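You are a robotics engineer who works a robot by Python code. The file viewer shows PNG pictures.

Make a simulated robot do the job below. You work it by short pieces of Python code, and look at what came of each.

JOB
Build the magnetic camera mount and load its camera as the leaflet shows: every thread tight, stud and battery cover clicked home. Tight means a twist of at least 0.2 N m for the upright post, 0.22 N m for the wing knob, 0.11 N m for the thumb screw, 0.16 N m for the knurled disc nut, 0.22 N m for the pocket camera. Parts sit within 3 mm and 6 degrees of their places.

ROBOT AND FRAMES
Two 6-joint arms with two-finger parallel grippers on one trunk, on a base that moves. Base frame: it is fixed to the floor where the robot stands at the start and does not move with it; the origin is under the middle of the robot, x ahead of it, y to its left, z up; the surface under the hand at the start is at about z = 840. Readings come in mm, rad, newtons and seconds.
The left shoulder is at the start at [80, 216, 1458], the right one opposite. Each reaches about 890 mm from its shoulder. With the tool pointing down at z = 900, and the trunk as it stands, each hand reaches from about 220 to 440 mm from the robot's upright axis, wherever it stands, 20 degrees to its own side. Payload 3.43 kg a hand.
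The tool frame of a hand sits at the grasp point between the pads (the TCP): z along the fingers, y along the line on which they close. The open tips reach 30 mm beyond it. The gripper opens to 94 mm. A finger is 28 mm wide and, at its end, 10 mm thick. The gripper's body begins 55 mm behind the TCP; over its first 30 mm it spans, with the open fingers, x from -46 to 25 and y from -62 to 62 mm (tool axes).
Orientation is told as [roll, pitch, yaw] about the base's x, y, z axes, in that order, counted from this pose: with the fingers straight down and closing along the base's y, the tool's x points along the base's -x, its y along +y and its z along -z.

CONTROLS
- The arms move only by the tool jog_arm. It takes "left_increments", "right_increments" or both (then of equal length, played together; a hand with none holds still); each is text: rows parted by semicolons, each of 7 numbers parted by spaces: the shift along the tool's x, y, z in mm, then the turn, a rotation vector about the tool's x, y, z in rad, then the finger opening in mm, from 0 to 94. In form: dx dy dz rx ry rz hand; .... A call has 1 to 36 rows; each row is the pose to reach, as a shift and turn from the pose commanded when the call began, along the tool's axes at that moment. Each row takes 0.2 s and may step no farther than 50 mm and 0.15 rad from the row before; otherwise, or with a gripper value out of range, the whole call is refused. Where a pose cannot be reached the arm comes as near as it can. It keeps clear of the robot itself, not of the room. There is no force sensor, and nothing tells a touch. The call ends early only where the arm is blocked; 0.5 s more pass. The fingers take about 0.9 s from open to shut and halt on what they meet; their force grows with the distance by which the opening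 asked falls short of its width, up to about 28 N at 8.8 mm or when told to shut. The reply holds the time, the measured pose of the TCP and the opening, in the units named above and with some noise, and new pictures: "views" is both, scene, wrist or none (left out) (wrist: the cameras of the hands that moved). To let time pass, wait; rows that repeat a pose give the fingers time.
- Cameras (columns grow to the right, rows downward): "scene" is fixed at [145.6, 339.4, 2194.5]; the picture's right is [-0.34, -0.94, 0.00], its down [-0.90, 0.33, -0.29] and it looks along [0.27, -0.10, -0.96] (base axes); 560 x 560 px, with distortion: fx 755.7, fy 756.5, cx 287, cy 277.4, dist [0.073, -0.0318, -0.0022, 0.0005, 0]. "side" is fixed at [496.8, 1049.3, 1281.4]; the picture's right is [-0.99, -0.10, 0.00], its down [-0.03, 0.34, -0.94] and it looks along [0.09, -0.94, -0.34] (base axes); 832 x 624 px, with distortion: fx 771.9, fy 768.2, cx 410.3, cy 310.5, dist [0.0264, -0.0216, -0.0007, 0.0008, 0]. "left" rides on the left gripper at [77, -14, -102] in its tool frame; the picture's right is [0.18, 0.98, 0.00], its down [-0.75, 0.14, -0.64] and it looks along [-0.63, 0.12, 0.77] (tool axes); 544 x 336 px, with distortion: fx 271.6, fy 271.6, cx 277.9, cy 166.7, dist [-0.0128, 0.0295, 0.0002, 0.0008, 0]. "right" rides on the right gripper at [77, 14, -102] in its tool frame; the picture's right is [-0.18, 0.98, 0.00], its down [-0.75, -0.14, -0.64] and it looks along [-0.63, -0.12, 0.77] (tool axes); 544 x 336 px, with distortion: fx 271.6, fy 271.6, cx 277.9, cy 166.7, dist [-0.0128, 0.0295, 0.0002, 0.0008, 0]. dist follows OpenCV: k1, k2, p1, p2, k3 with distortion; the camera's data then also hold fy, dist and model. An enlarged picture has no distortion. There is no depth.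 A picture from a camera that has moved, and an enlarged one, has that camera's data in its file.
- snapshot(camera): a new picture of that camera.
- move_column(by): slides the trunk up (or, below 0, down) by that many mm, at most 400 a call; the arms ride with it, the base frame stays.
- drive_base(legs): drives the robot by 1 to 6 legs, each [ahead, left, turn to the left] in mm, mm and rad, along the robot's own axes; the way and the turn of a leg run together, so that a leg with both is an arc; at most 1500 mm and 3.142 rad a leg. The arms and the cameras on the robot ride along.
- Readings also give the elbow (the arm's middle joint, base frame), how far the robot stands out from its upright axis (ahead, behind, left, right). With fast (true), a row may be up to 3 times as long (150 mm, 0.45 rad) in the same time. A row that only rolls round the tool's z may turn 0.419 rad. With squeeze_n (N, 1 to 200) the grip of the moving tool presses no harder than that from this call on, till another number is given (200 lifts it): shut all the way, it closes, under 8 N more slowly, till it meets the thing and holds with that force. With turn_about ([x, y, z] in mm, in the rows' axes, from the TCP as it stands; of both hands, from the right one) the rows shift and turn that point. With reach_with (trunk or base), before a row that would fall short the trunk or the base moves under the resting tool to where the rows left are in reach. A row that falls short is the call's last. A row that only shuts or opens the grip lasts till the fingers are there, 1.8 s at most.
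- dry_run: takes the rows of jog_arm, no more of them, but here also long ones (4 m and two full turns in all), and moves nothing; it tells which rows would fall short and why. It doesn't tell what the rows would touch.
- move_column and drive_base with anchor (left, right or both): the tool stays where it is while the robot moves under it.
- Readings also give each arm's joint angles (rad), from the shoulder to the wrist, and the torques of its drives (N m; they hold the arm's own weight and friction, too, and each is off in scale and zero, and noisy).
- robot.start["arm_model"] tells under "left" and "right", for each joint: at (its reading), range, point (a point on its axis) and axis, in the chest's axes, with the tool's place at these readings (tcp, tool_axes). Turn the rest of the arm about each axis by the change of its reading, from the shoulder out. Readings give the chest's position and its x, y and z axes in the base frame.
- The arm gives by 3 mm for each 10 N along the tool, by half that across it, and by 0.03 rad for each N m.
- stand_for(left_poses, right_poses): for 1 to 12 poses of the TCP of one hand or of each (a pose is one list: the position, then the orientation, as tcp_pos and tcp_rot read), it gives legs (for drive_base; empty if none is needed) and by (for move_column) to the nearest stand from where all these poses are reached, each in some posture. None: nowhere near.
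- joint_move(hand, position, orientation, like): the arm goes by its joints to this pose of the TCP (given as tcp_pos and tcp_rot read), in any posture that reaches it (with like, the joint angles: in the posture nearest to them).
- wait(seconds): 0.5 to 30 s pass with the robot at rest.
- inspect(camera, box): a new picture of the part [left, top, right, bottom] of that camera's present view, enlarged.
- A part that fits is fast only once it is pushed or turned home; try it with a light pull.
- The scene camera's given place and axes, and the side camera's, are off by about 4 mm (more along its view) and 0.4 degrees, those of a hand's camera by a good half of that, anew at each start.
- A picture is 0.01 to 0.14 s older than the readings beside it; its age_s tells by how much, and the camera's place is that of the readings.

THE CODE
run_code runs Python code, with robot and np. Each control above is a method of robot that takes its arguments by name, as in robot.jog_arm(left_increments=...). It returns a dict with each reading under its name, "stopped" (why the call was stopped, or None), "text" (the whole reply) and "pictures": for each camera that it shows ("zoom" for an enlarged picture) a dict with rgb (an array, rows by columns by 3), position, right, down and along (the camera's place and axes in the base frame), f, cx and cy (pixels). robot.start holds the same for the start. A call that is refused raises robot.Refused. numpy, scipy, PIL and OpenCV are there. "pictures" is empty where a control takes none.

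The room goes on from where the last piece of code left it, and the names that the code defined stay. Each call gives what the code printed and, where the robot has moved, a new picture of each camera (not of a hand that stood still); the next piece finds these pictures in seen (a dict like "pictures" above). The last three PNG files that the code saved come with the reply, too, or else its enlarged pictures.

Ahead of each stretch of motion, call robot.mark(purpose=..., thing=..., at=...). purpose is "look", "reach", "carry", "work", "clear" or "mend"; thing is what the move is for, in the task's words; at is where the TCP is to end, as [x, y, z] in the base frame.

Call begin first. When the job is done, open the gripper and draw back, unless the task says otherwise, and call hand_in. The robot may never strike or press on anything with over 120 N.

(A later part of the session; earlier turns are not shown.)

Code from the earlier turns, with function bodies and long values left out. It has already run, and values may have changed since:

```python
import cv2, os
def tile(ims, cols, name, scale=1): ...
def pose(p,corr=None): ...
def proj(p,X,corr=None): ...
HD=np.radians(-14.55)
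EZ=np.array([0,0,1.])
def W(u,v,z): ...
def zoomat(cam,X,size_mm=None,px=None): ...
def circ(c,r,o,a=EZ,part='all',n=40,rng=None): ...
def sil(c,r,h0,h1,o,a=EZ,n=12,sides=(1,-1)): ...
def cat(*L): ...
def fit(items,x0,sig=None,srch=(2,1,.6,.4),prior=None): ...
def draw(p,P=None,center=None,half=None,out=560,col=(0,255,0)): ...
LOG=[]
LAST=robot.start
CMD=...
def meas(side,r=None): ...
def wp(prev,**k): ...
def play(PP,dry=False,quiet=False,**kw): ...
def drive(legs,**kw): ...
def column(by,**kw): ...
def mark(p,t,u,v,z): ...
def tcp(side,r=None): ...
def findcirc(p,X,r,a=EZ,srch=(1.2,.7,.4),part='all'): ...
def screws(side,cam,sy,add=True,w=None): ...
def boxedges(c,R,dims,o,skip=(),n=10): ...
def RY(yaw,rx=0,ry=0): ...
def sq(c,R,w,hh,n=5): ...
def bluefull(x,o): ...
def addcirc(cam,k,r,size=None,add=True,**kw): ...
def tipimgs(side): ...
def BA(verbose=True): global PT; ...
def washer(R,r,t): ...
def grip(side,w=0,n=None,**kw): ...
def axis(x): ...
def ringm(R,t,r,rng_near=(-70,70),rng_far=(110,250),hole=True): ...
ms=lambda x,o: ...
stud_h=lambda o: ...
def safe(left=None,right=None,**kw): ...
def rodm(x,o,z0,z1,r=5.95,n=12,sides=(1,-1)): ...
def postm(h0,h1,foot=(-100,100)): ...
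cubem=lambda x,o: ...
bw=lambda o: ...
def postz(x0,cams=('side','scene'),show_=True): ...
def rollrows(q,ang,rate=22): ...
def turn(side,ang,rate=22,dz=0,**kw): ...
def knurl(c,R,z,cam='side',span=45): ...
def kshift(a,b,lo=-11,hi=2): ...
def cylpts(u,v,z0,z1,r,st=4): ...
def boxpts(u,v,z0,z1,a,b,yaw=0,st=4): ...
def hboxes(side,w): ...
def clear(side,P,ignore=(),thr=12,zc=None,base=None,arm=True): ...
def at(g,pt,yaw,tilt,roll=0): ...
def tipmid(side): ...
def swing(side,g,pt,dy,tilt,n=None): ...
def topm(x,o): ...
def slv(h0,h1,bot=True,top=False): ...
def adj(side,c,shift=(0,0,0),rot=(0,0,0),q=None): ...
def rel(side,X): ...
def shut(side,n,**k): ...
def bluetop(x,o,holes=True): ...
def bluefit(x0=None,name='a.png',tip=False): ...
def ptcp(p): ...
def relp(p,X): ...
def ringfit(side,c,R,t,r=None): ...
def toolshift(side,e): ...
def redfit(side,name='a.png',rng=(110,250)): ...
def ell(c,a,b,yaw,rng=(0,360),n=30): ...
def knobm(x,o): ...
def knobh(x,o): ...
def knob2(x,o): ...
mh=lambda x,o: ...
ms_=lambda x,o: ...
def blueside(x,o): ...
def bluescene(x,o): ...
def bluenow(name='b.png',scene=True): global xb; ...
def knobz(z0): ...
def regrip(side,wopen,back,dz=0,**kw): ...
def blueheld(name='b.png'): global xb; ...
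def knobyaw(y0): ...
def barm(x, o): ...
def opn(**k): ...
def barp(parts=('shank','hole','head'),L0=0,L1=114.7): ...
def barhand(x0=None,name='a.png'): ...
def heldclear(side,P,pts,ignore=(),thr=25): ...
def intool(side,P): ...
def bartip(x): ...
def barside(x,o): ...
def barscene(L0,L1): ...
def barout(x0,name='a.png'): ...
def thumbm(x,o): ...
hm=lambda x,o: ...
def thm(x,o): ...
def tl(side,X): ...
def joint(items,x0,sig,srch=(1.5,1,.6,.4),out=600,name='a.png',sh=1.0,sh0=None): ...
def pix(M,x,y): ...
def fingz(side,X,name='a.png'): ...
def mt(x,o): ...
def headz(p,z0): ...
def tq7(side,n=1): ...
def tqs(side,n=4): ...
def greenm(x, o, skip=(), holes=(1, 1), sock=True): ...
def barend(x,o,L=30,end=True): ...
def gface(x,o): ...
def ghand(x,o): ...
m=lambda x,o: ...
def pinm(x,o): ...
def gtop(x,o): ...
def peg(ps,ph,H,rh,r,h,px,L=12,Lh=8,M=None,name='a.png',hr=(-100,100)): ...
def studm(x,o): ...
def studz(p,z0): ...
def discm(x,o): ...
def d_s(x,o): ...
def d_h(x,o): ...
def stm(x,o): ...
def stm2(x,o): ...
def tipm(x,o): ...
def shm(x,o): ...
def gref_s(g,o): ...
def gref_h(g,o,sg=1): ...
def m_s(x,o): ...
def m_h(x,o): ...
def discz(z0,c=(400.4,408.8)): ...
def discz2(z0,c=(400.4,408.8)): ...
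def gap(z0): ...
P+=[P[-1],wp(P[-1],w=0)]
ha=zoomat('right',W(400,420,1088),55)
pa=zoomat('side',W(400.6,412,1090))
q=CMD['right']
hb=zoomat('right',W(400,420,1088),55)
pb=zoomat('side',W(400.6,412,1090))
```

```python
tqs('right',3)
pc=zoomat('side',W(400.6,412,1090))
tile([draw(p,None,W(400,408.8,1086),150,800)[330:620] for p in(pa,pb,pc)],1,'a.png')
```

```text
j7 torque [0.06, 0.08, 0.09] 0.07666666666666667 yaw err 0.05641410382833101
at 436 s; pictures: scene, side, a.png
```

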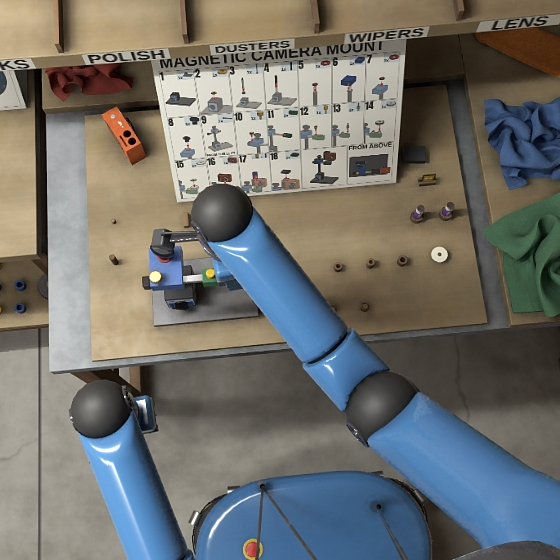

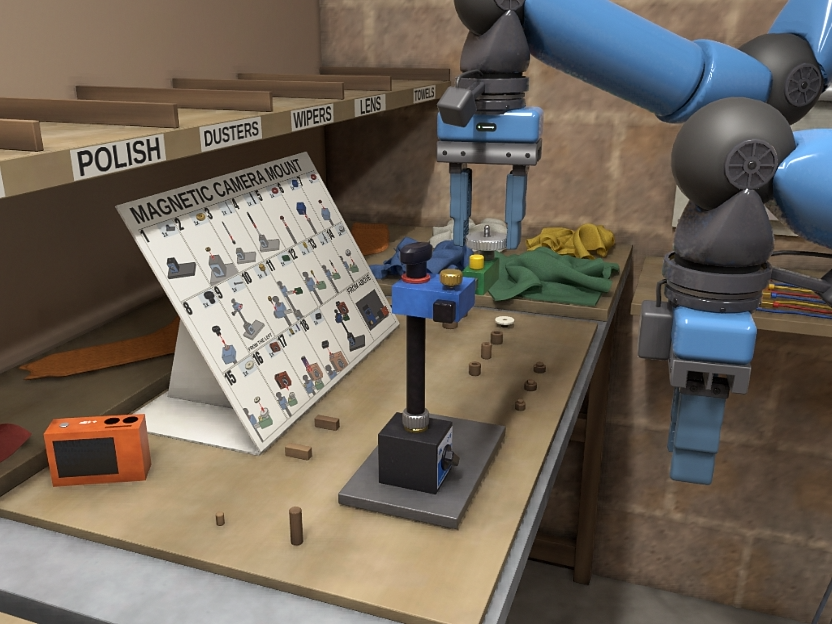

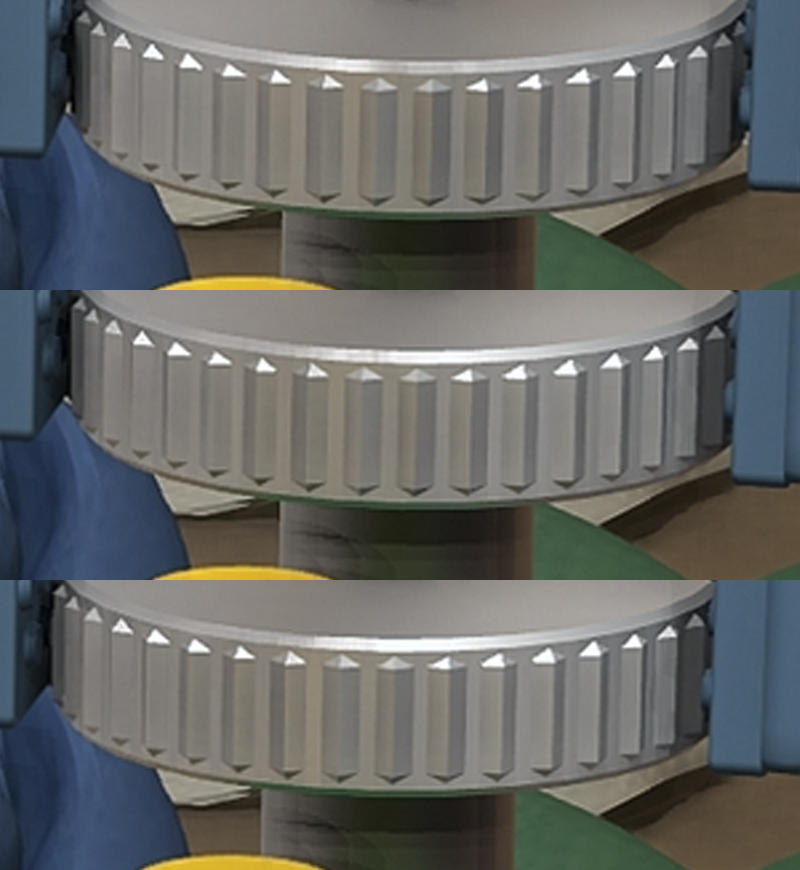

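```python
def dprof():
    p=zoomat('side',W(400.6,412,1090))
    m=lambda x,o: cat(sil(W(x[0],408.8,1070),7.96,5,8,o,n=4),sil(W(x[0],408.8,1070),7.96,1,5,o,n=4,sides=(1,)))
    x=fit([(p,m)],[dprof.u],[2],srch=(2,1,.6,.4)); dprof.u=x[0]
    return knurl((x[0],408.8),21.3,1086.5),x[0]
dprof.u=400.8
k0,u0=dprof(); print(u0)
for i in range(3):
    q=CMD['right']; r=play({'right':np.array([wp(q,dyaw=-4)])},squeeze_n=23)
    k1,u1=dprof(); print('knurl moved',kshift(k0,k1,-6,2.5),'u',round(u1,2),'arm yaw change',round(np.degrees((u1-u0)/104),2)); k0,u0=k1,u1
    if tq7('right')>.3: break
```

```text
400.47423248292904
t=436.4 right at [ 400.1   408.52 1113.4   -88.7     0.11   -0.4    41.8 ] err [-2.15 -1.58 -0.6   0.1   0.11 -0.4 ] zc 1505.8 j6,7 [-1.955, 2.173] tq [1.44, 19.79, -1.28, 7.3, 0.08, 0.49, 0.16]
knurl moved (np.float64(-2.75), np.float64(0.91)) u 400.09 arm yaw change -0.21
t=436.9 right at [ 399.52  408.37 1112.6   -91.96    0.11   -0.52   41.7 ] err [-2.73 -1.73 -1.4   0.84  0.11 -0.52] zc 1505.8 j6,7 [-1.955, 2.229] tq [1.51, 19.9, -1.25, 6.92, -0.03, 0.65, 0.16]
knurl moved (np.float64(-1.75), np.float64(0.79)) u 399.8 arm yaw change -0.16
t=437.4 right at [ 399.42  408.34 1112.5   -96.49    0.17   -0.46   41.7 ] err [-2.83 -1.76 -1.5   0.31  0.17 -0.46] zc 1505.8 j6,7 [-1.955, 2.306] tq [1.83, 19.91, -1.25, 6.91, -0.12, 0.6, 0.17]
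knurl moved (np.float64(-2.75), np.float64(0.71)) u 399.66 arm yaw change -0.08
at 437 s; pictures: scene, right, side, 848_zoom.png, 850_zoom.png, 851_zoom.png
```

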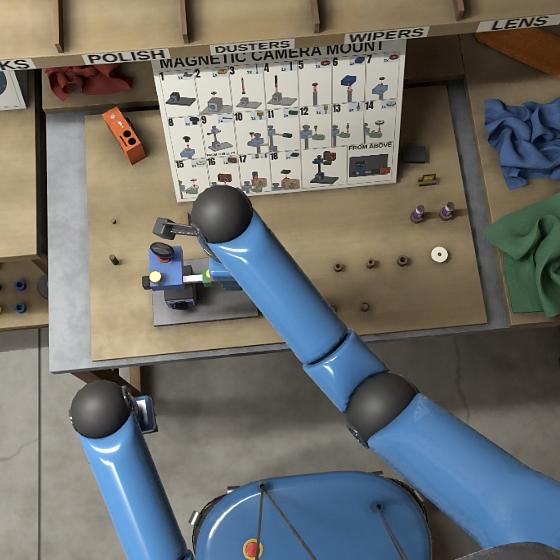

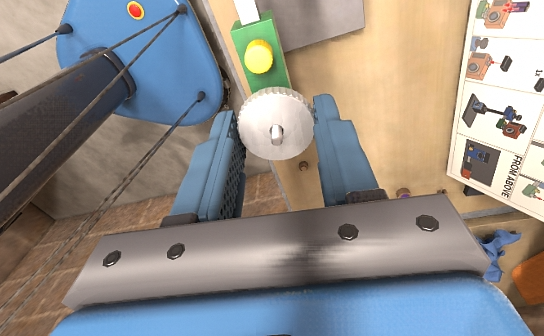

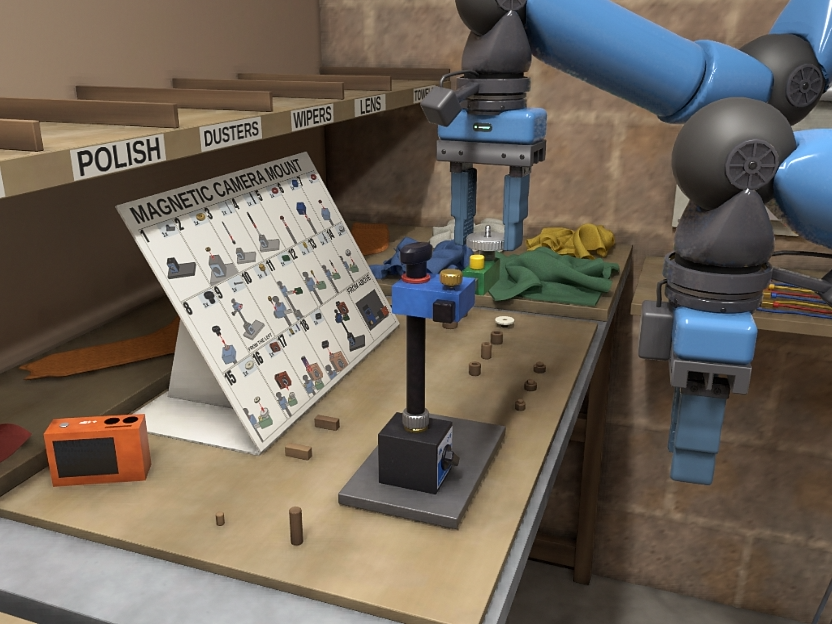

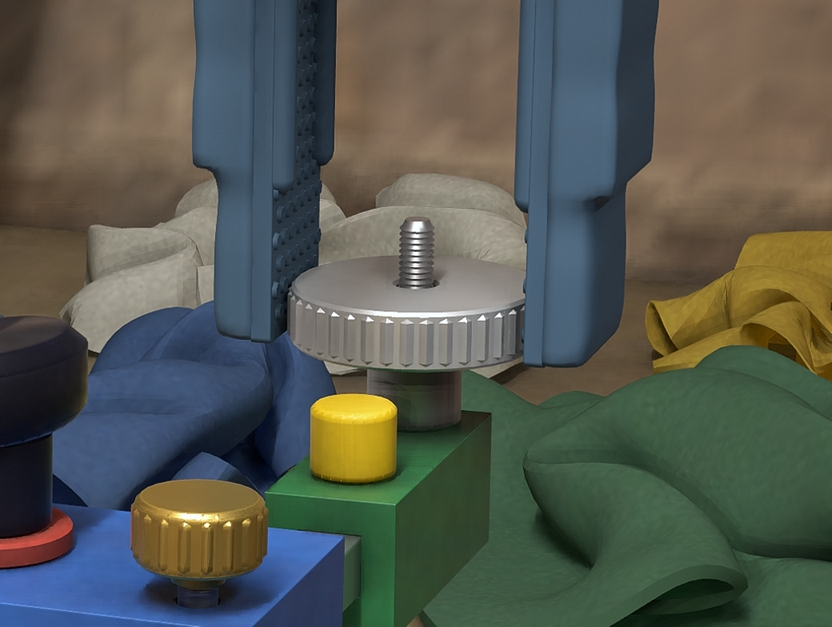

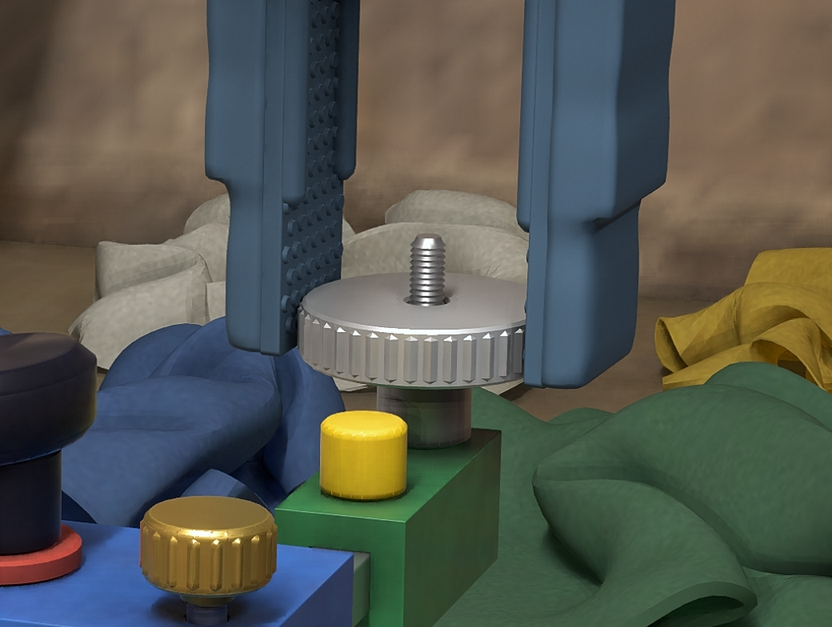

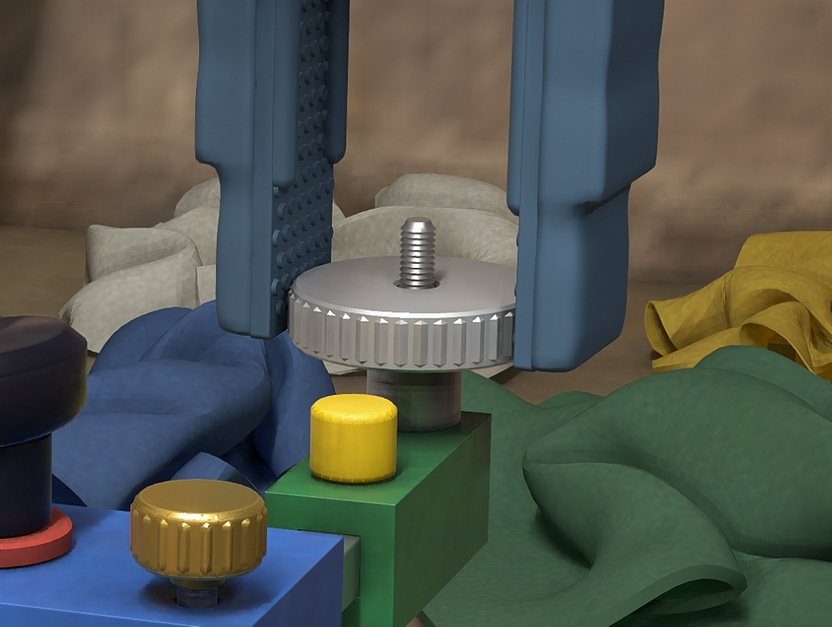

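```python
def dfit(p):
    m=lambda x,o: cat(circ(W(x[0],408.8,x[1]),20.4,o,n=18,rng=(-50,50)),circ(W(x[0],408.8,x[1]),20.4,o,n=6,rng=(130,160)),circ(W(x[0],408.8,x[1]),20.4,o,n=6,rng=(-160,-130)),circ(W(x[0],408.8,x[1]-x[4]),20.6,o,n=14,rng=(-50,50)),
        circ(W(x[3],408.6,x[2]),1.94,o,n=14),sil(W(x[3],408.6,x[2]),2.85,-7,-2,o,n=6))
    x=fit([(p,m)],[399.8,1091.8,1102.7,400,9.6],[2,1,1,2,.5],srch=(1.5,1,.6,.4,.3)); print(x,'tip-top %.2f'%(x[2]-x[1]),round(fit.rms,2)); return draw(p,m(x,pose(p)[0])[0],W(400,408.8,1088),150,800)
pn=zoomat('side',W(400.6,412,1090))
ims=[dfit(p) for p in(pa,pc,pn)]
tile([ims[2]]+[np.clip(draw(p,None,W(400,408.8,1073),60,400).astype(float)*2.2,0,255).astype(np.uint8) for p in(pa,pn)],3,'a.png')
```

```text
[ 398.34 1091.71 1102.71  399.46    9.53] tip-top 11.00 0.13
[ 401.73 1091.07 1102.79  400.81    8.85] tip-top 11.72 0.11
[ 399.05 1091.61 1102.61  399.92    9.51] tip-top 11.00 0.14
at 437 s; pictures: none, as the robot has not moved
```

```python
def enh(im,g=2.2): return np.clip(im.astype(float)*g,0,255).astype(np.uint8)
tile([enh(draw(p,None,W(u_,408.8,1073),60,600)) for p,u_ in((pa,399.4),(pc,400.6),(pn,399.7))]+[draw(p,None,W(u_,408.6,1099),40,600) for p,u_ in((pa,399.4),(pc,400.8),(pn,399.9))],3,'s1.png')
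hn=zoomat('right',W(400,409,1098)); tile([cv2.resize(hn['rgb'],None,fx=2.5,fy=2.5,interpolation=cv2.INTER_CUBIC)],1,'s2.png')
```

```text
at 437 s; pictures: s1.png, s2.png
```

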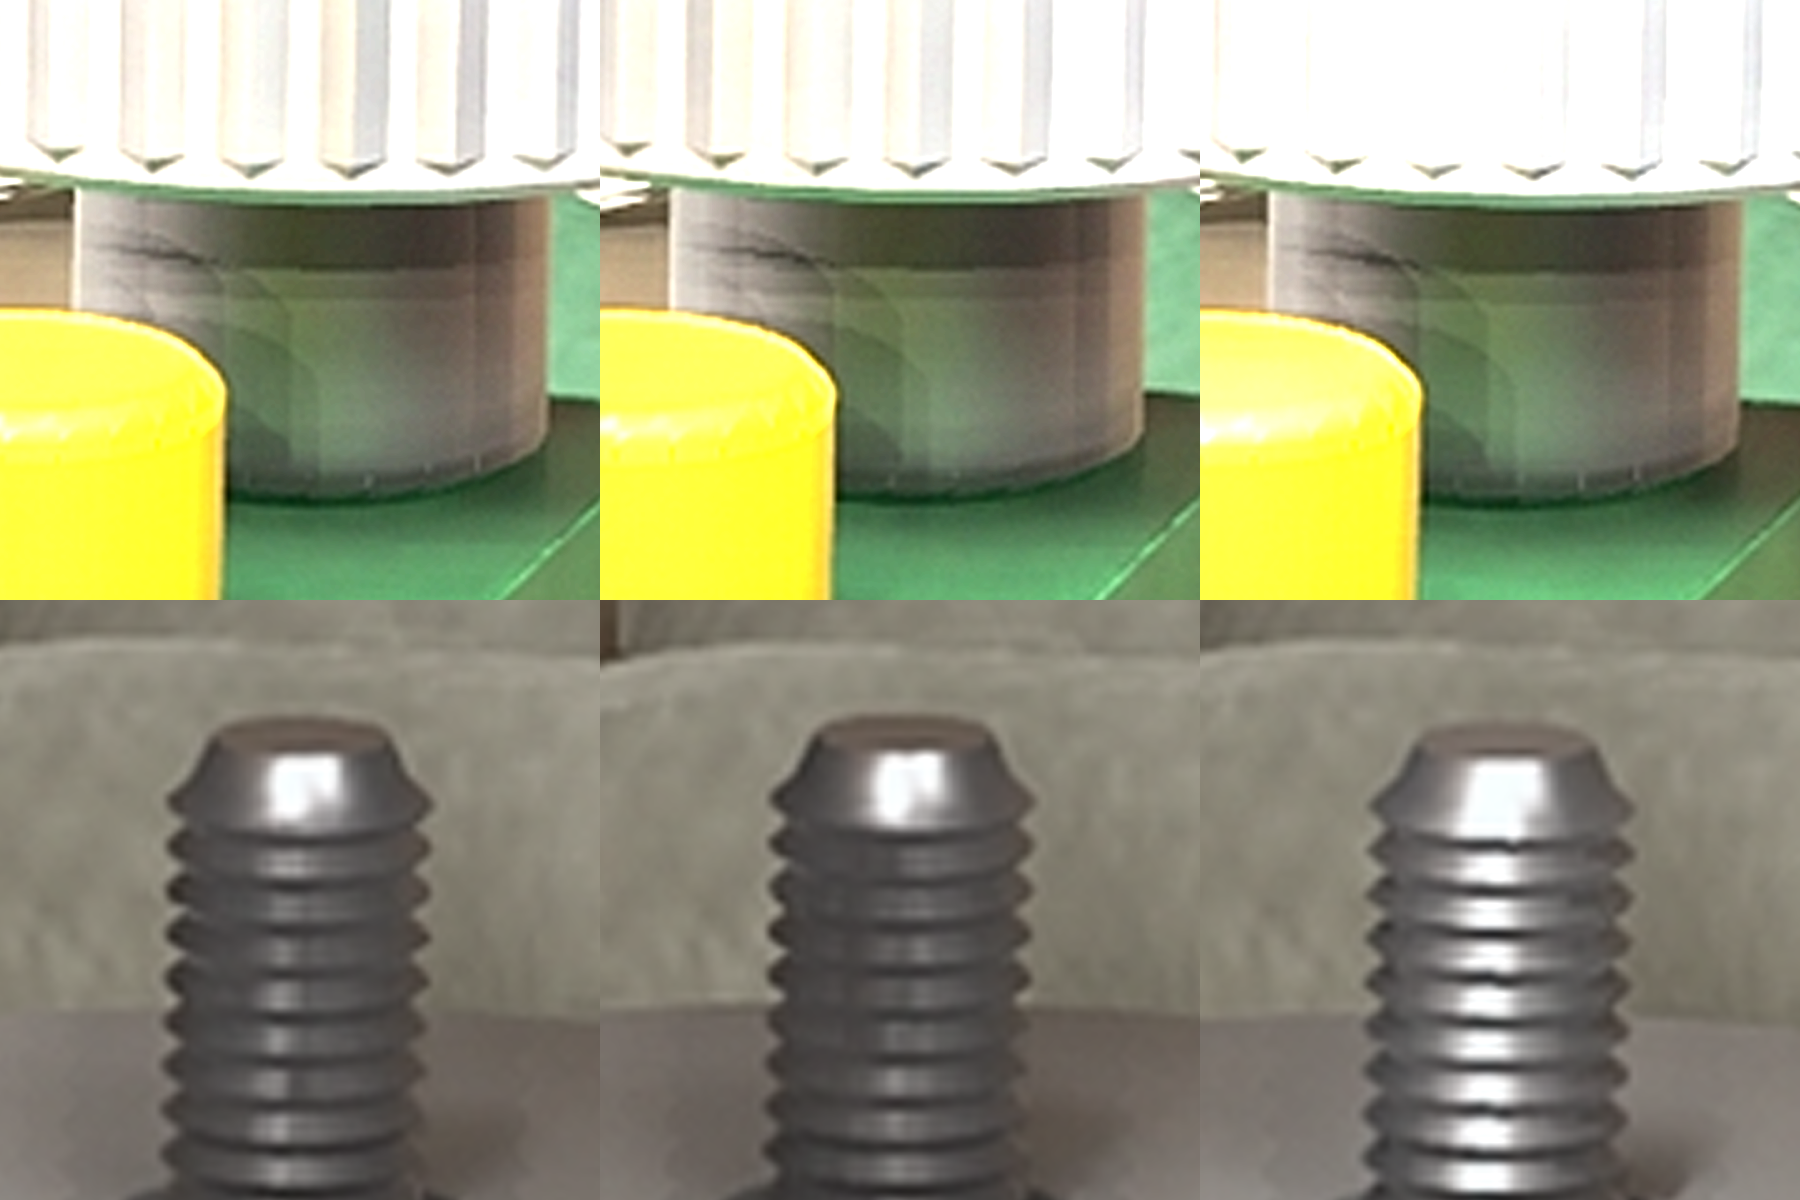

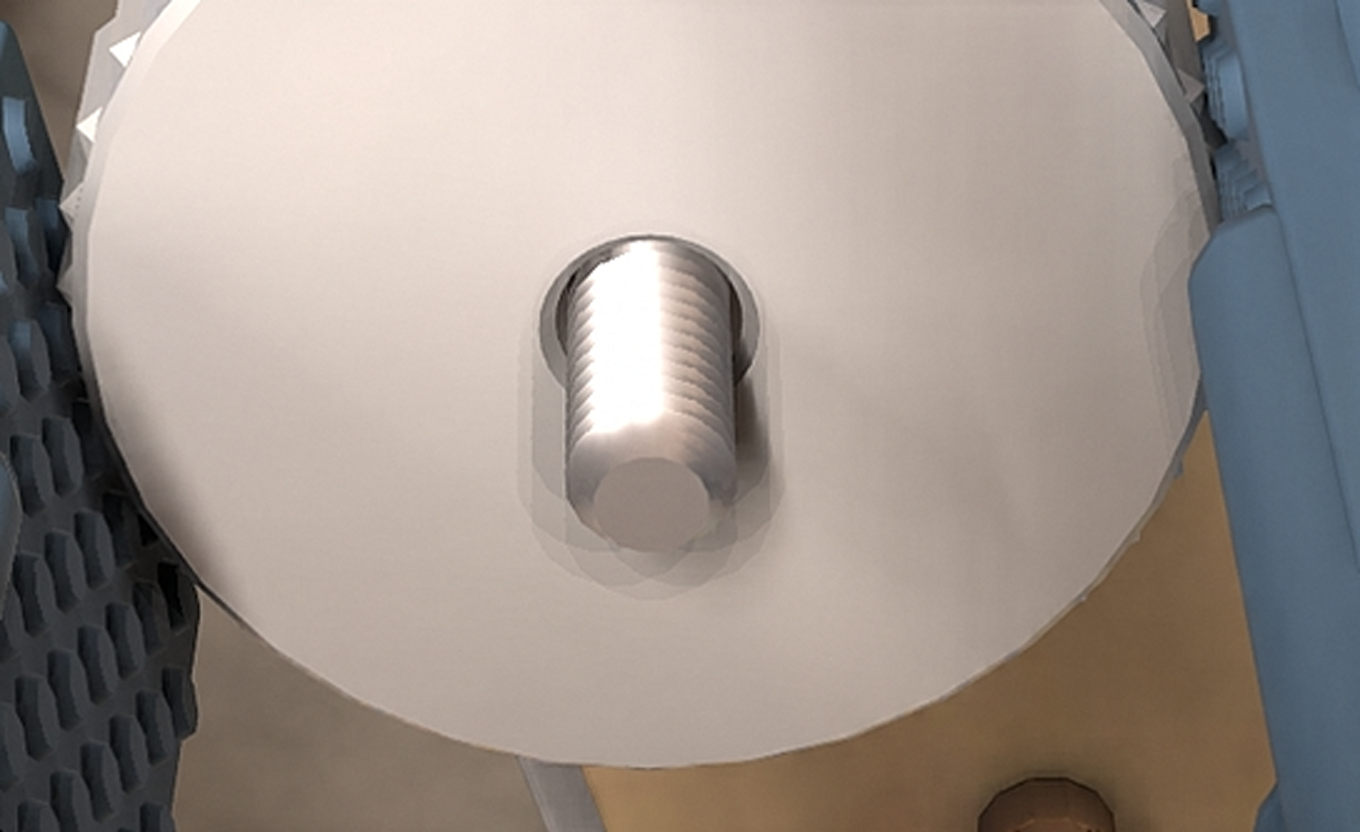

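```python
from scipy.ndimage import map_coordinates, gaussian_filter
def kph(p,u0):
    m=lambda x,o: cat(sil(W(x[0],408.8,1070),7.96,6,8,o,n=4),sil(W(x[0],408.8,1070),7.96,2,6,o,n=4,sides=(1,)))
    u=fit([(p,m)],[u0],[2],srch=(1.5,1,.6,.4))[0]
    o=pose(p)[0]; C=W(u,408.8,0); ph=np.arctan2(o[1]-C[1],o[0]-C[0]); a=np.radians(np.arange(-22.5,22.5,.25)); best=None
    for z in np.arange(1082,1084.6,.15):
        q=proj(p,C+21.3*np.stack([np.cos(ph+a),np.sin(ph+a),0*a],1)+EZ*z); pr=map_coordinates(p['rgb'].mean(2),[q[:,1],q[:,0]],order=1); pr=pr-gaussian_filter(pr,20)
        c=-(pr*np.exp(1j*a*40)).mean()
        if z<1083.7 and (best is None or abs(c)>abs(best[0])): best=(c,z)
    return round(float(np.degrees(np.angle(best[0]))/40),2),round(float(u),2),round(float(best[1]),1)
print([kph(p,u) for p,u in((pa,399.4),(pc,400.6),(pn,399.7))])
k0=kph(pn,399.7); still=0; ims=[]
for i in range(8):
    q=CMD['right']; r=play({'right':np.array([wp(q,dyaw=-2),wp(q,dyaw=-4),wp(q,dyaw=-4)])},quiet=True)
    p=zoomat('side',W(400.6,412,1090)); k1=kph(p,k0[1]); d=(k1[0]-k0[0]+6.5)%9-6.5; print(CMD['right'][3],'knurl %.2f'%d,k1,'tq',tq7('right'),'w',LAST['right_width'],'j7',LAST['right_joint angles'][6]); k0=k1
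    ims.append(enh(draw(p,None,W(k1[1],408.8,1075),60,450),1.5))
    still=still+1 if d>-.8 else 0
    if still>=2 or tq7('right')>.33: break
tile(ims,4,'s1.png')
```

```text
[(3.61, 399.15, 1083.4), (0.63, 400.49, 1083.4), (2.58, 399.67, 1083.2)]
-100.8 knurl -2.92 (-0.34, 400.08, 1083.2) tq 0.16 w 41.5 j7 2.377
-104.8 knurl -3.05 (-3.39, 400.3, 1083.2) tq 0.14 w 41.4 j7 2.445
-108.8 knurl -1.82 (3.79, 400.54, 1083.2) tq 0.16 w 41.3 j7 2.517
-112.8 knurl -3.76 (0.03, 400.59, 1083.2) tq 0.15 w 41.1 j7 2.59
-116.8 knurl -3.20 (-3.17, 400.46, 1083.2) tq 0.15 w 41.1 j7 2.655
-120.8 knurl -3.68 (2.15, 400.3, 1083.2) tq 0.15 w 41.1 j7 2.724
-124.8 knurl -3.71 (-1.56, 400.58, 1083.2) tq 0.14 w 41.1 j7 2.796
-128.8 knurl -3.71 (3.73, 400.46, 1083.2) tq 0.16 w 41.1 j7 2.862
at 443 s; pictures: scene, right, side, s1.png
```

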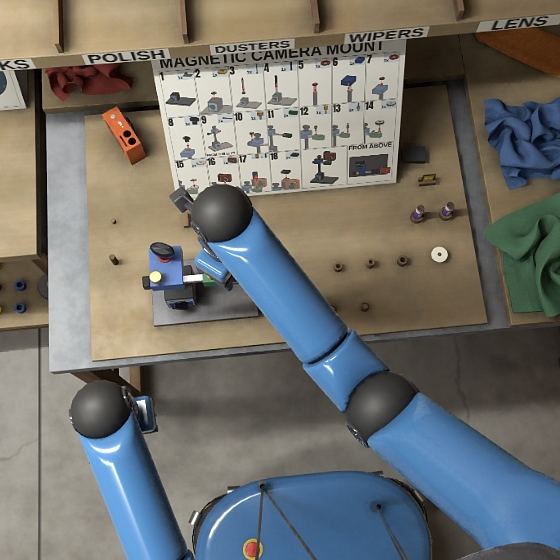

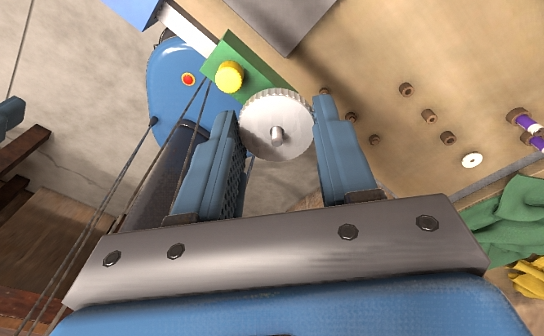

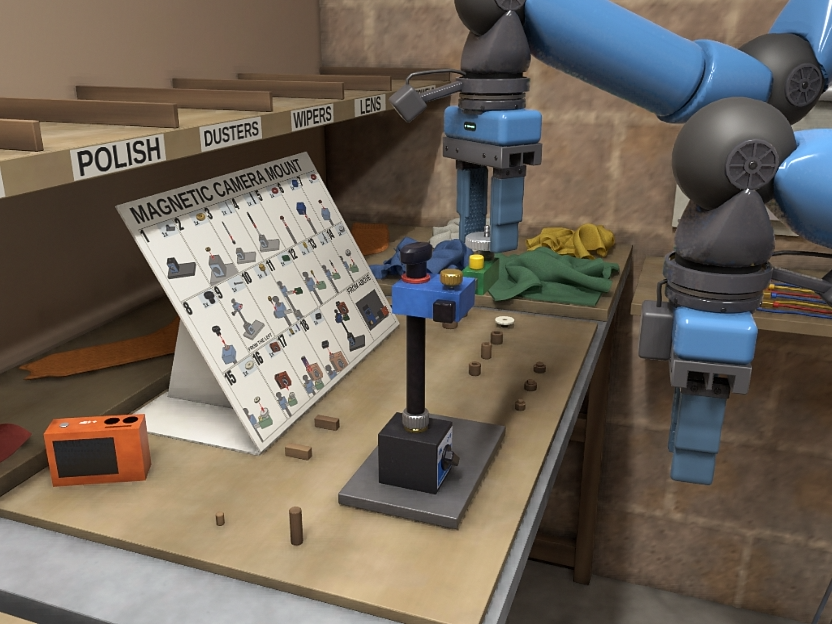

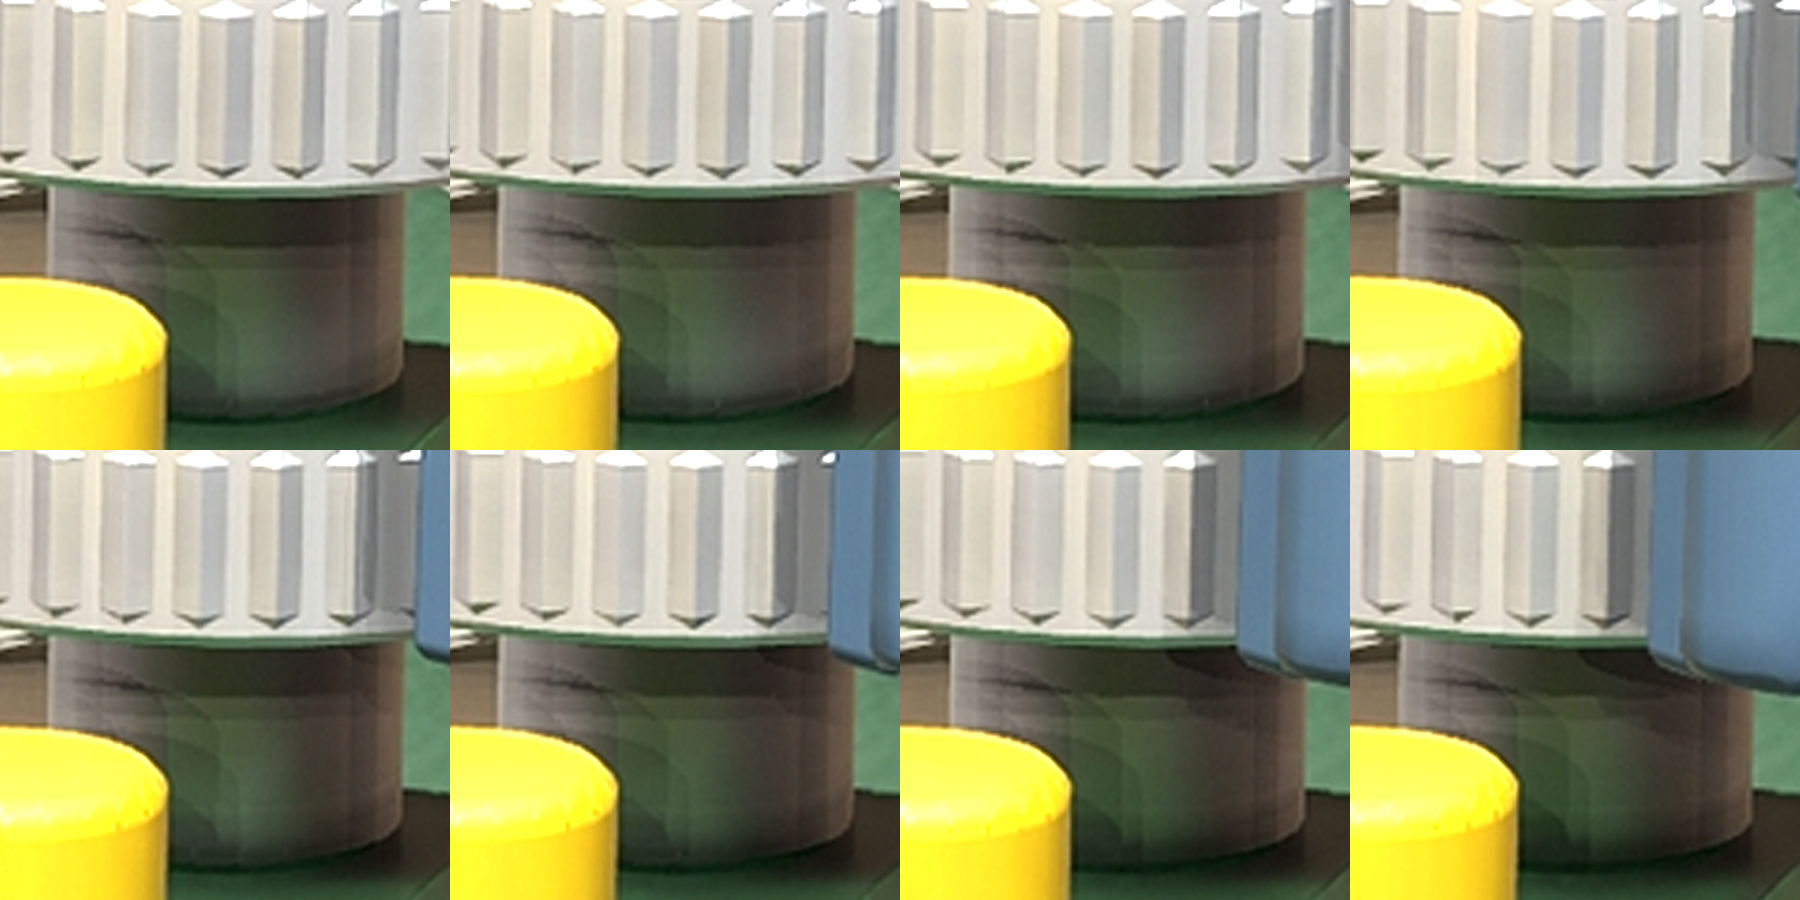

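```python
def ce(im):
    g=im.astype(float).mean(2); g=g-gaussian_filter(g,(1,6)); return np.repeat(np.clip(128+g*18,0,255).astype(np.uint8)[...,None],3,2)
rowsI=[ce(cv2.resize(i[365:430,160:410],None,fx=3,fy=2,interpolation=cv2.INTER_CUBIC)) for i in ims]
def ce2(im):
    g=im.astype(float).mean(2); g=gaussian_filter(g,(2,1))-gaussian_filter(g,(2,9)); return np.repeat(np.clip(128+g*30,0,255).astype(np.uint8)[...,None],3,2)
tile([ce2(cv2.resize(i[365:430,160:410],None,fx=3,fy=2,interpolation=cv2.INTER_CUBIC)) for i in ims],1,'s1.png')
hm=zoomat('right',W(400,409,1098))
def crop(p): return draw(p,None,W(400.4,408.6,1101),55,700)
tile([crop(hn),crop(hm)],2,'s2.png')
pm=zoomat('side',W(400.6,412,1090)); tile([draw(p,None,W(400,408.8,1094),90,700) for p in(pn,pm)],2,'s3.png')
```

```text
at 443 s; pictures: s1.png, s2.png, s3.png
```

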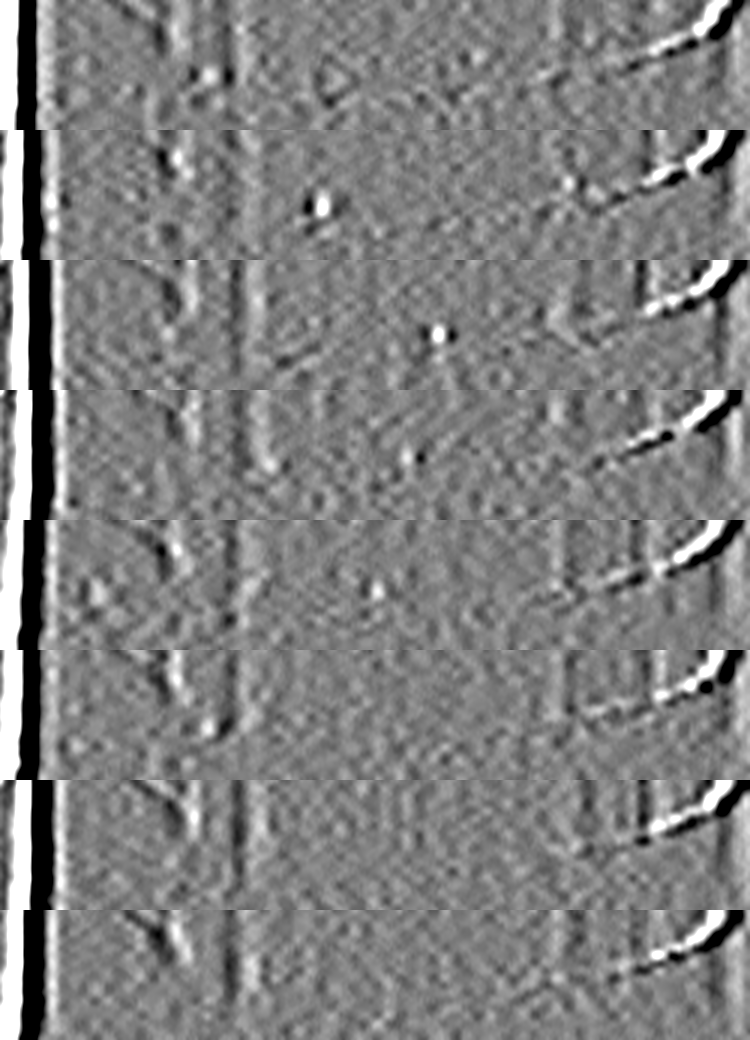

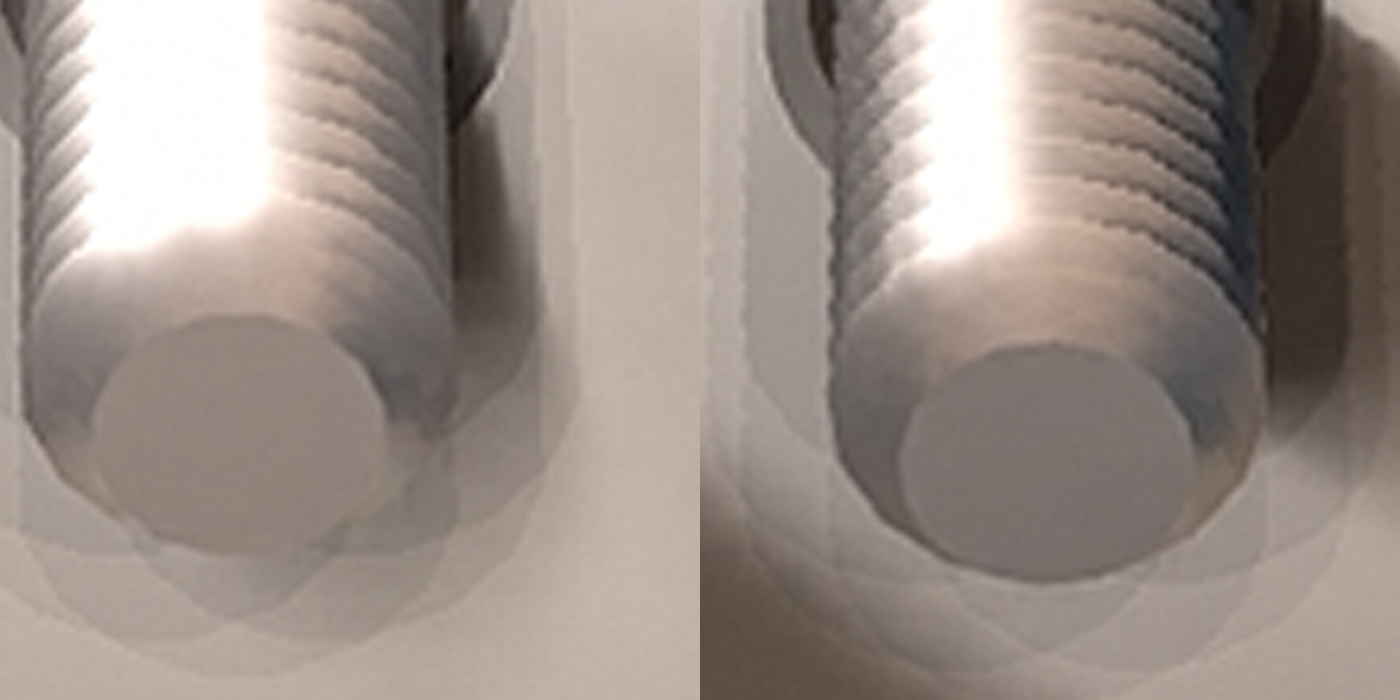

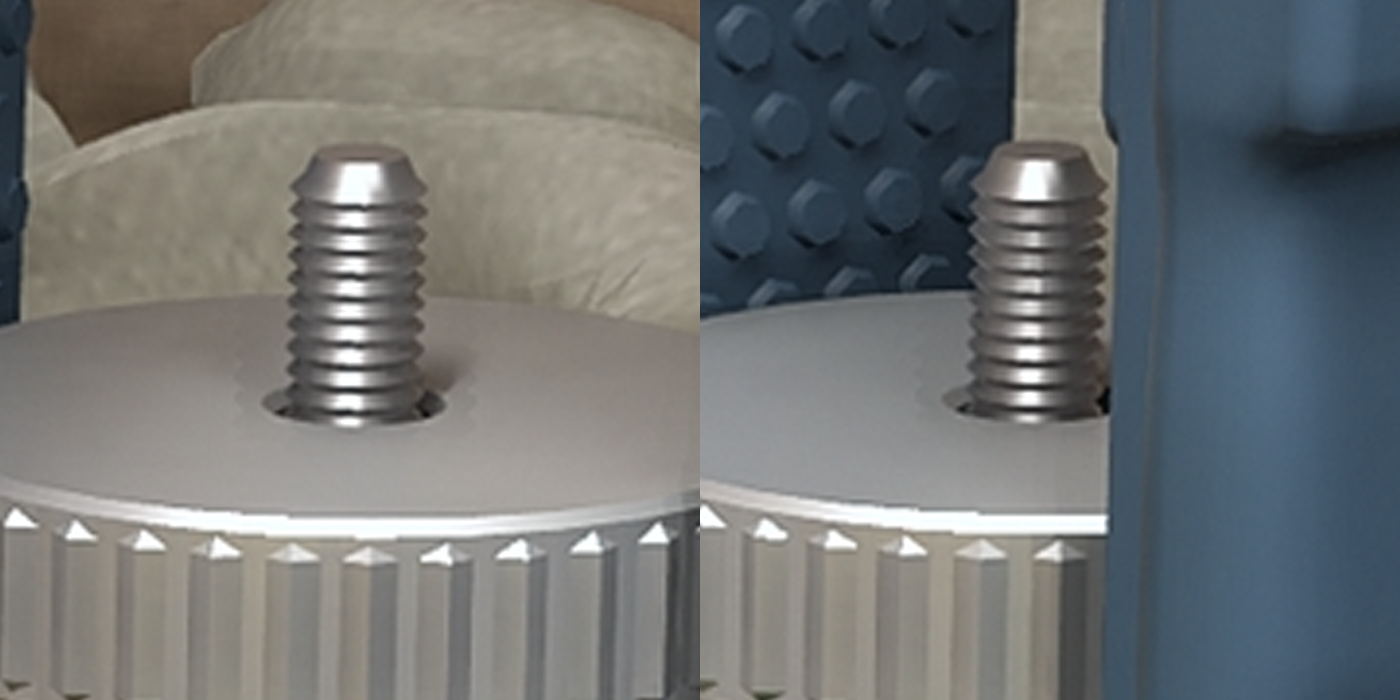

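```python
q=CMD['right']; play({'right':np.array([q,q])},squeeze_n=10,quiet=True); print(LAST['right_width'])
k0=kph(zoomat('side',W(400.6,412,1090)),400.4); j0=LAST['right_joint angles'][6]
r=play({'right':np.array([wp(q,dyaw=-4.5),wp(q,dyaw=-4.5)])})
p=zoomat('side',W(400.6,412,1090)); k1=kph(p,k0[1]); print('knurl %.2f'%((k1[0]-k0[0]+6.5)%9-6.5),k0,k1,'hand',np.degrees(LAST['right_joint angles'][6]-j0)); tile([draw(p,None,W(400,408.8,1085),120,500)],1,'s1.png')
```

```text
41.1
t=444.6 right at [ 400.34  409.2  1113.6  -132.76    0.23   -0.29   41.1 ] err [-1.91 -0.9  -0.4   0.54  0.23 -0.29] zc 1505.3 j6,7 [-1.951, 2.941] tq [1.68, 19.45, -1.26, 7.06, -0.11, 0.49, 0.15]
knurl -5.97 (-3.17, 399.36, 1083.2) (-0.14, 400.69, 1083.2) hand 3.896113006889576
at 445 s; pictures: scene, right, side, s1.png
```

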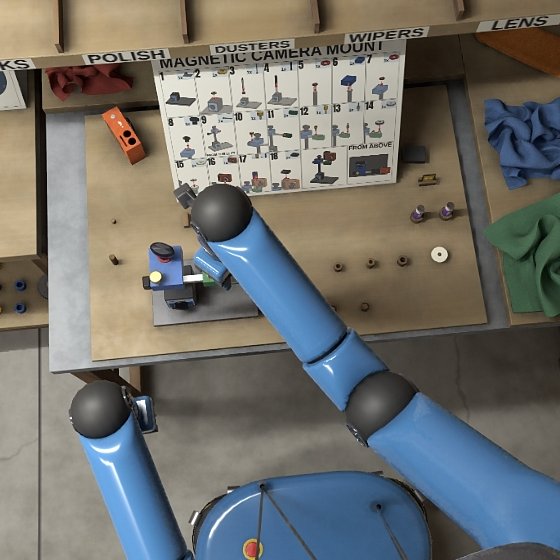

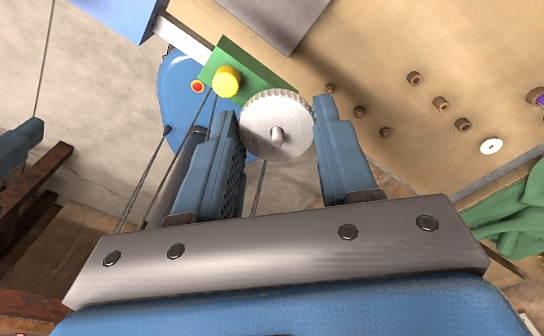

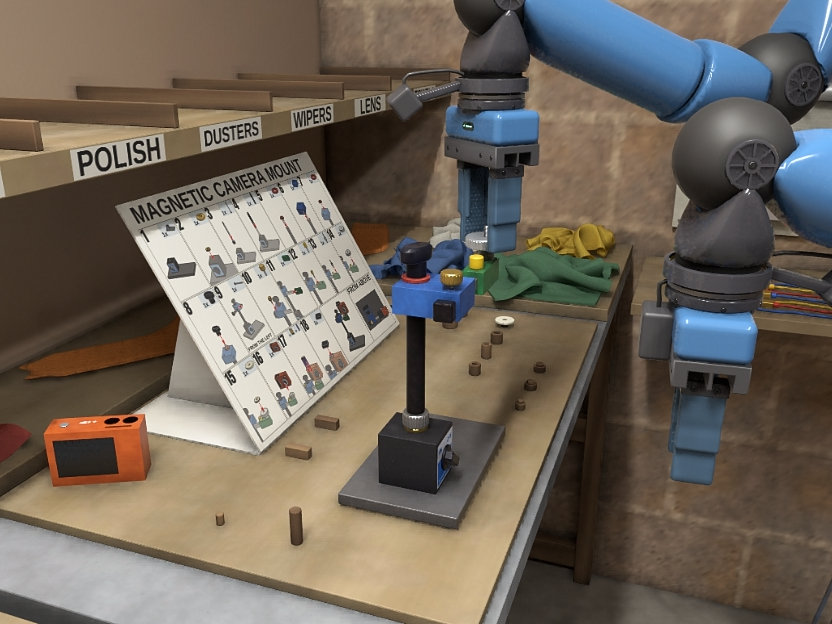

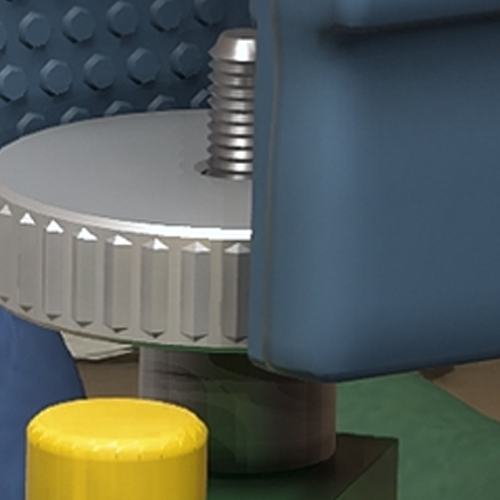

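```python
def lagrow(t,c,d,sd):
    ja=d[sd+'_joint angles']; sg=1 if sd=='left' else -1
    yaw=np.degrees(sg*ja[0]+sg*ja[6])+np.degrees(np.arctan2(d['chest axes'][0][1],d['chest axes'][0][0])-HD)
    return (round(t,1),round(float(c[sd][3]),1),round(float((yaw-c[sd][3]+180)%360-180),2),round(float((meas(sd,d)[3]-c[sd][3]+180)%360-180),2),d[sd+'_joint torques'][6],d[sd+'_width'])
for t,c,d in LOG:
    if 209<t<233 or 62<t<84: print('L',lagrow(t,c,d,'left'))
for t,c,d in LOG:
    if 296<t<325 or t>393: print('R',lagrow(t,c,d,'right'))
```

```text
L (63.0, 129.0, 0.05, 0.14, 0.0, 11.3)
L (67.0, -206.0, 0.04, 0.12, -0.05, 11.3)
L (72.1, 129.0, 0.11, 0.2, 0.0, 11.4)
L (74.1, -1.0, 0.33, 0.19, -0.16, 11.4)
L (74.8, -9.0, 0.14, 0.17, -0.1, 11.5)
L (79.4, -12.0, 18.32, 0.02, -0.04, 41.5)
L (80.6, -12.0, 18.21, 0.02, -0.08, 25.3)
L (81.6, -20.0, 16.81, 0.75, -0.24, 25.2)
L (82.4, -28.0, 11.17, 0.32, -0.13, 25.4)
L (83.3, -36.0, 2.74, -0.1, -0.05, 25.4)
L (210.6, 130.0, -0.04, -0.17, -0.01, 21.1)
L (215.1, -207.0, -0.05, -0.08, -0.03, 20.7)
L (221.5, 130.0, 0.14, 0.06, 0.0, 26.7)
L (224.8, -40.0, 0.08, 0.06, -0.16, 35.3)
L (227.8, -112.5, -0.07, -0.03, -0.06, 19.4)
L (229.1, -119.5, 0.8, 0.78, -0.23, 20.0)
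L (230.0, -126.5, 0.76, 0.73, -0.4, 20.9)
L (230.5, -126.5, 0.75, 0.62, -0.38, 20.9)
L (231.9, -126.5, 0.24, 0.1, -0.03, 43.6)
R (297.3, -123.0, -0.26, -0.3, 0.1, 17.6)
R (302.5, 212.0, 0.15, 0.17, 0.1, 17.8)
R (306.3, -123.0, -0.1, -0.07, 0.07, 17.7)
R (311.2, 212.0, 0.38, 0.29, 0.09, 17.8)
R (315.0, -123.0, 0.25, 0.27, 0.13, 17.7)
R (315.5, -123.0, 0.25, 0.27, 0.02, 17.5)
R (316.0, -123.0, 0.25, 0.27, 0.05, 17.5)
R (316.5, -123.0, 0.25, 0.27, 0.06, 17.5)
R (317.0, -123.0, 0.25, 0.27, 0.04, 17.5)
R (318.2, -126.3, 0.22, 0.3, 0.11, 17.5)
R (318.7, -126.3, 0.22, 0.19, 0.03, 17.5)
R (319.2, -126.3, 0.11, 0.19, 0.04, 17.5)
R (321.6, -56.3, -0.17, 0.03, 0.08, 17.8)
R (322.7, -83.3, 0.25, 0.1, 0.23, 17.4)
R (323.5, -83.3, 0.13, 0.05, 0.07, 25.1)
R (394.8, -133.0, 0.33, 0.3, 0.11, 42.2)
R (400.6, 202.0, 0.22, 0.2, 0.03, 42.1)
R (405.3, -133.0, -0.18, -0.16, 0.08, 42.1)
R (411.7, 202.0, -0.0, 0.03, 0.08, 42.1)
R (415.7, -133.0, -0.07, 0.07, 0.08, 42.1)
R (421.9, 202.0, -0.06, -0.08, 0.03, 41.6)
R (425.9, -133.0, -0.07, -0.1, 0.09, 41.4)
R (430.1, 57.0, -0.02, 0.18, 0.09, 41.2)
R (432.5, -58.0, 0.33, 0.19, 0.17, 41.1)
R (433.7, -80.5, 0.2, 0.17, 0.13, 42.1)
R (434.3, -84.8, 0.09, 0.34, 0.17, 42.1)
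R (434.8, -84.8, -0.09, 0.06, 0.06, 42.1)
R (435.3, -84.8, 0.14, 0.06, 0.08, 42.1)
R (435.8, -84.8, 0.14, 0.06, 0.09, 42.1)
R (436.4, -88.8, -0.09, 0.1, 0.16, 41.8)
R (436.9, -92.8, 0.7, 0.84, 0.16, 41.7)
R (437.4, -96.8, 0.29, 0.31, 0.17, 41.7)
R (438.0, -100.8, 0.21, 0.36, 0.16, 41.5)
R (438.7, -104.8, 0.32, 0.4, 0.14, 41.4)
R (439.4, -108.8, 0.14, 0.28, 0.16, 41.3)
R (440.4, -112.8, 0.01, 0.27, 0.15, 41.1)
R (441.0, -116.8, 0.3, 0.43, 0.15, 41.1)
R (441.7, -120.8, 0.34, 0.48, 0.15, 41.1)
R (442.5, -124.8, 0.21, 0.35, 0.14, 41.1)
R (443.2, -128.8, 0.43, 0.51, 0.16, 41.1)
R (443.9, -128.8, -0.21, -0.06, 0.1, 41.1)
R (444.6, -133.3, 0.41, 0.54, 0.15, 41.1)
at 445 s; pictures: none, as the robot has not moved
```

```python
regrip('right',49,60,quiet=True,squeeze_n=17); print('width',LAST['right_width'])
p0=zoomat('side',W(400.6,412,1090)); k0=kph(p0,400.5); h0_=zoomat('right',W(400,409,1088),55)
q=CMD['right']; r=play({'right':np.array([wp(q,dyaw=-15)])})
p1=zoomat('side',W(400.6,412,1090)); k1=kph(p1,k0[1]); h1_=zoomat('right',W(400,409,1088),55); print(k0,k1,'phase change',(k1[0]-k0[0])%9-9)
tile([enh(draw(p,None,W(k[1],408.8,1075),60,600),1.6) for p,k in((p0,k0),(p1,k1))],2,'s1.png')
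tile([cv2.resize(p['rgb'],None,fx=1.8,fy=1.8,interpolation=cv2.INTER_CUBIC) for p in(h0_,h1_)],2,'s2.png')
```

```text
width 41.2
t=447.8 right at [ 400.2   408.54 1113.7   -88.12    0.11   -0.29   42.1 ] err [-2.05 -1.56 -0.3   0.18  0.11 -0.29] zc 1505.3 j6,7 [-1.953, 2.161] tq [1.24, 19.5, -1.19, 6.71, -0.14, 0.55, 0.15]
(-0.44, 400.94, 1083.2) (3.82, 400.18, 1083.2) phase change -4.74
at 448 s; pictures: scene, right, side, s1.png, s2.png
```

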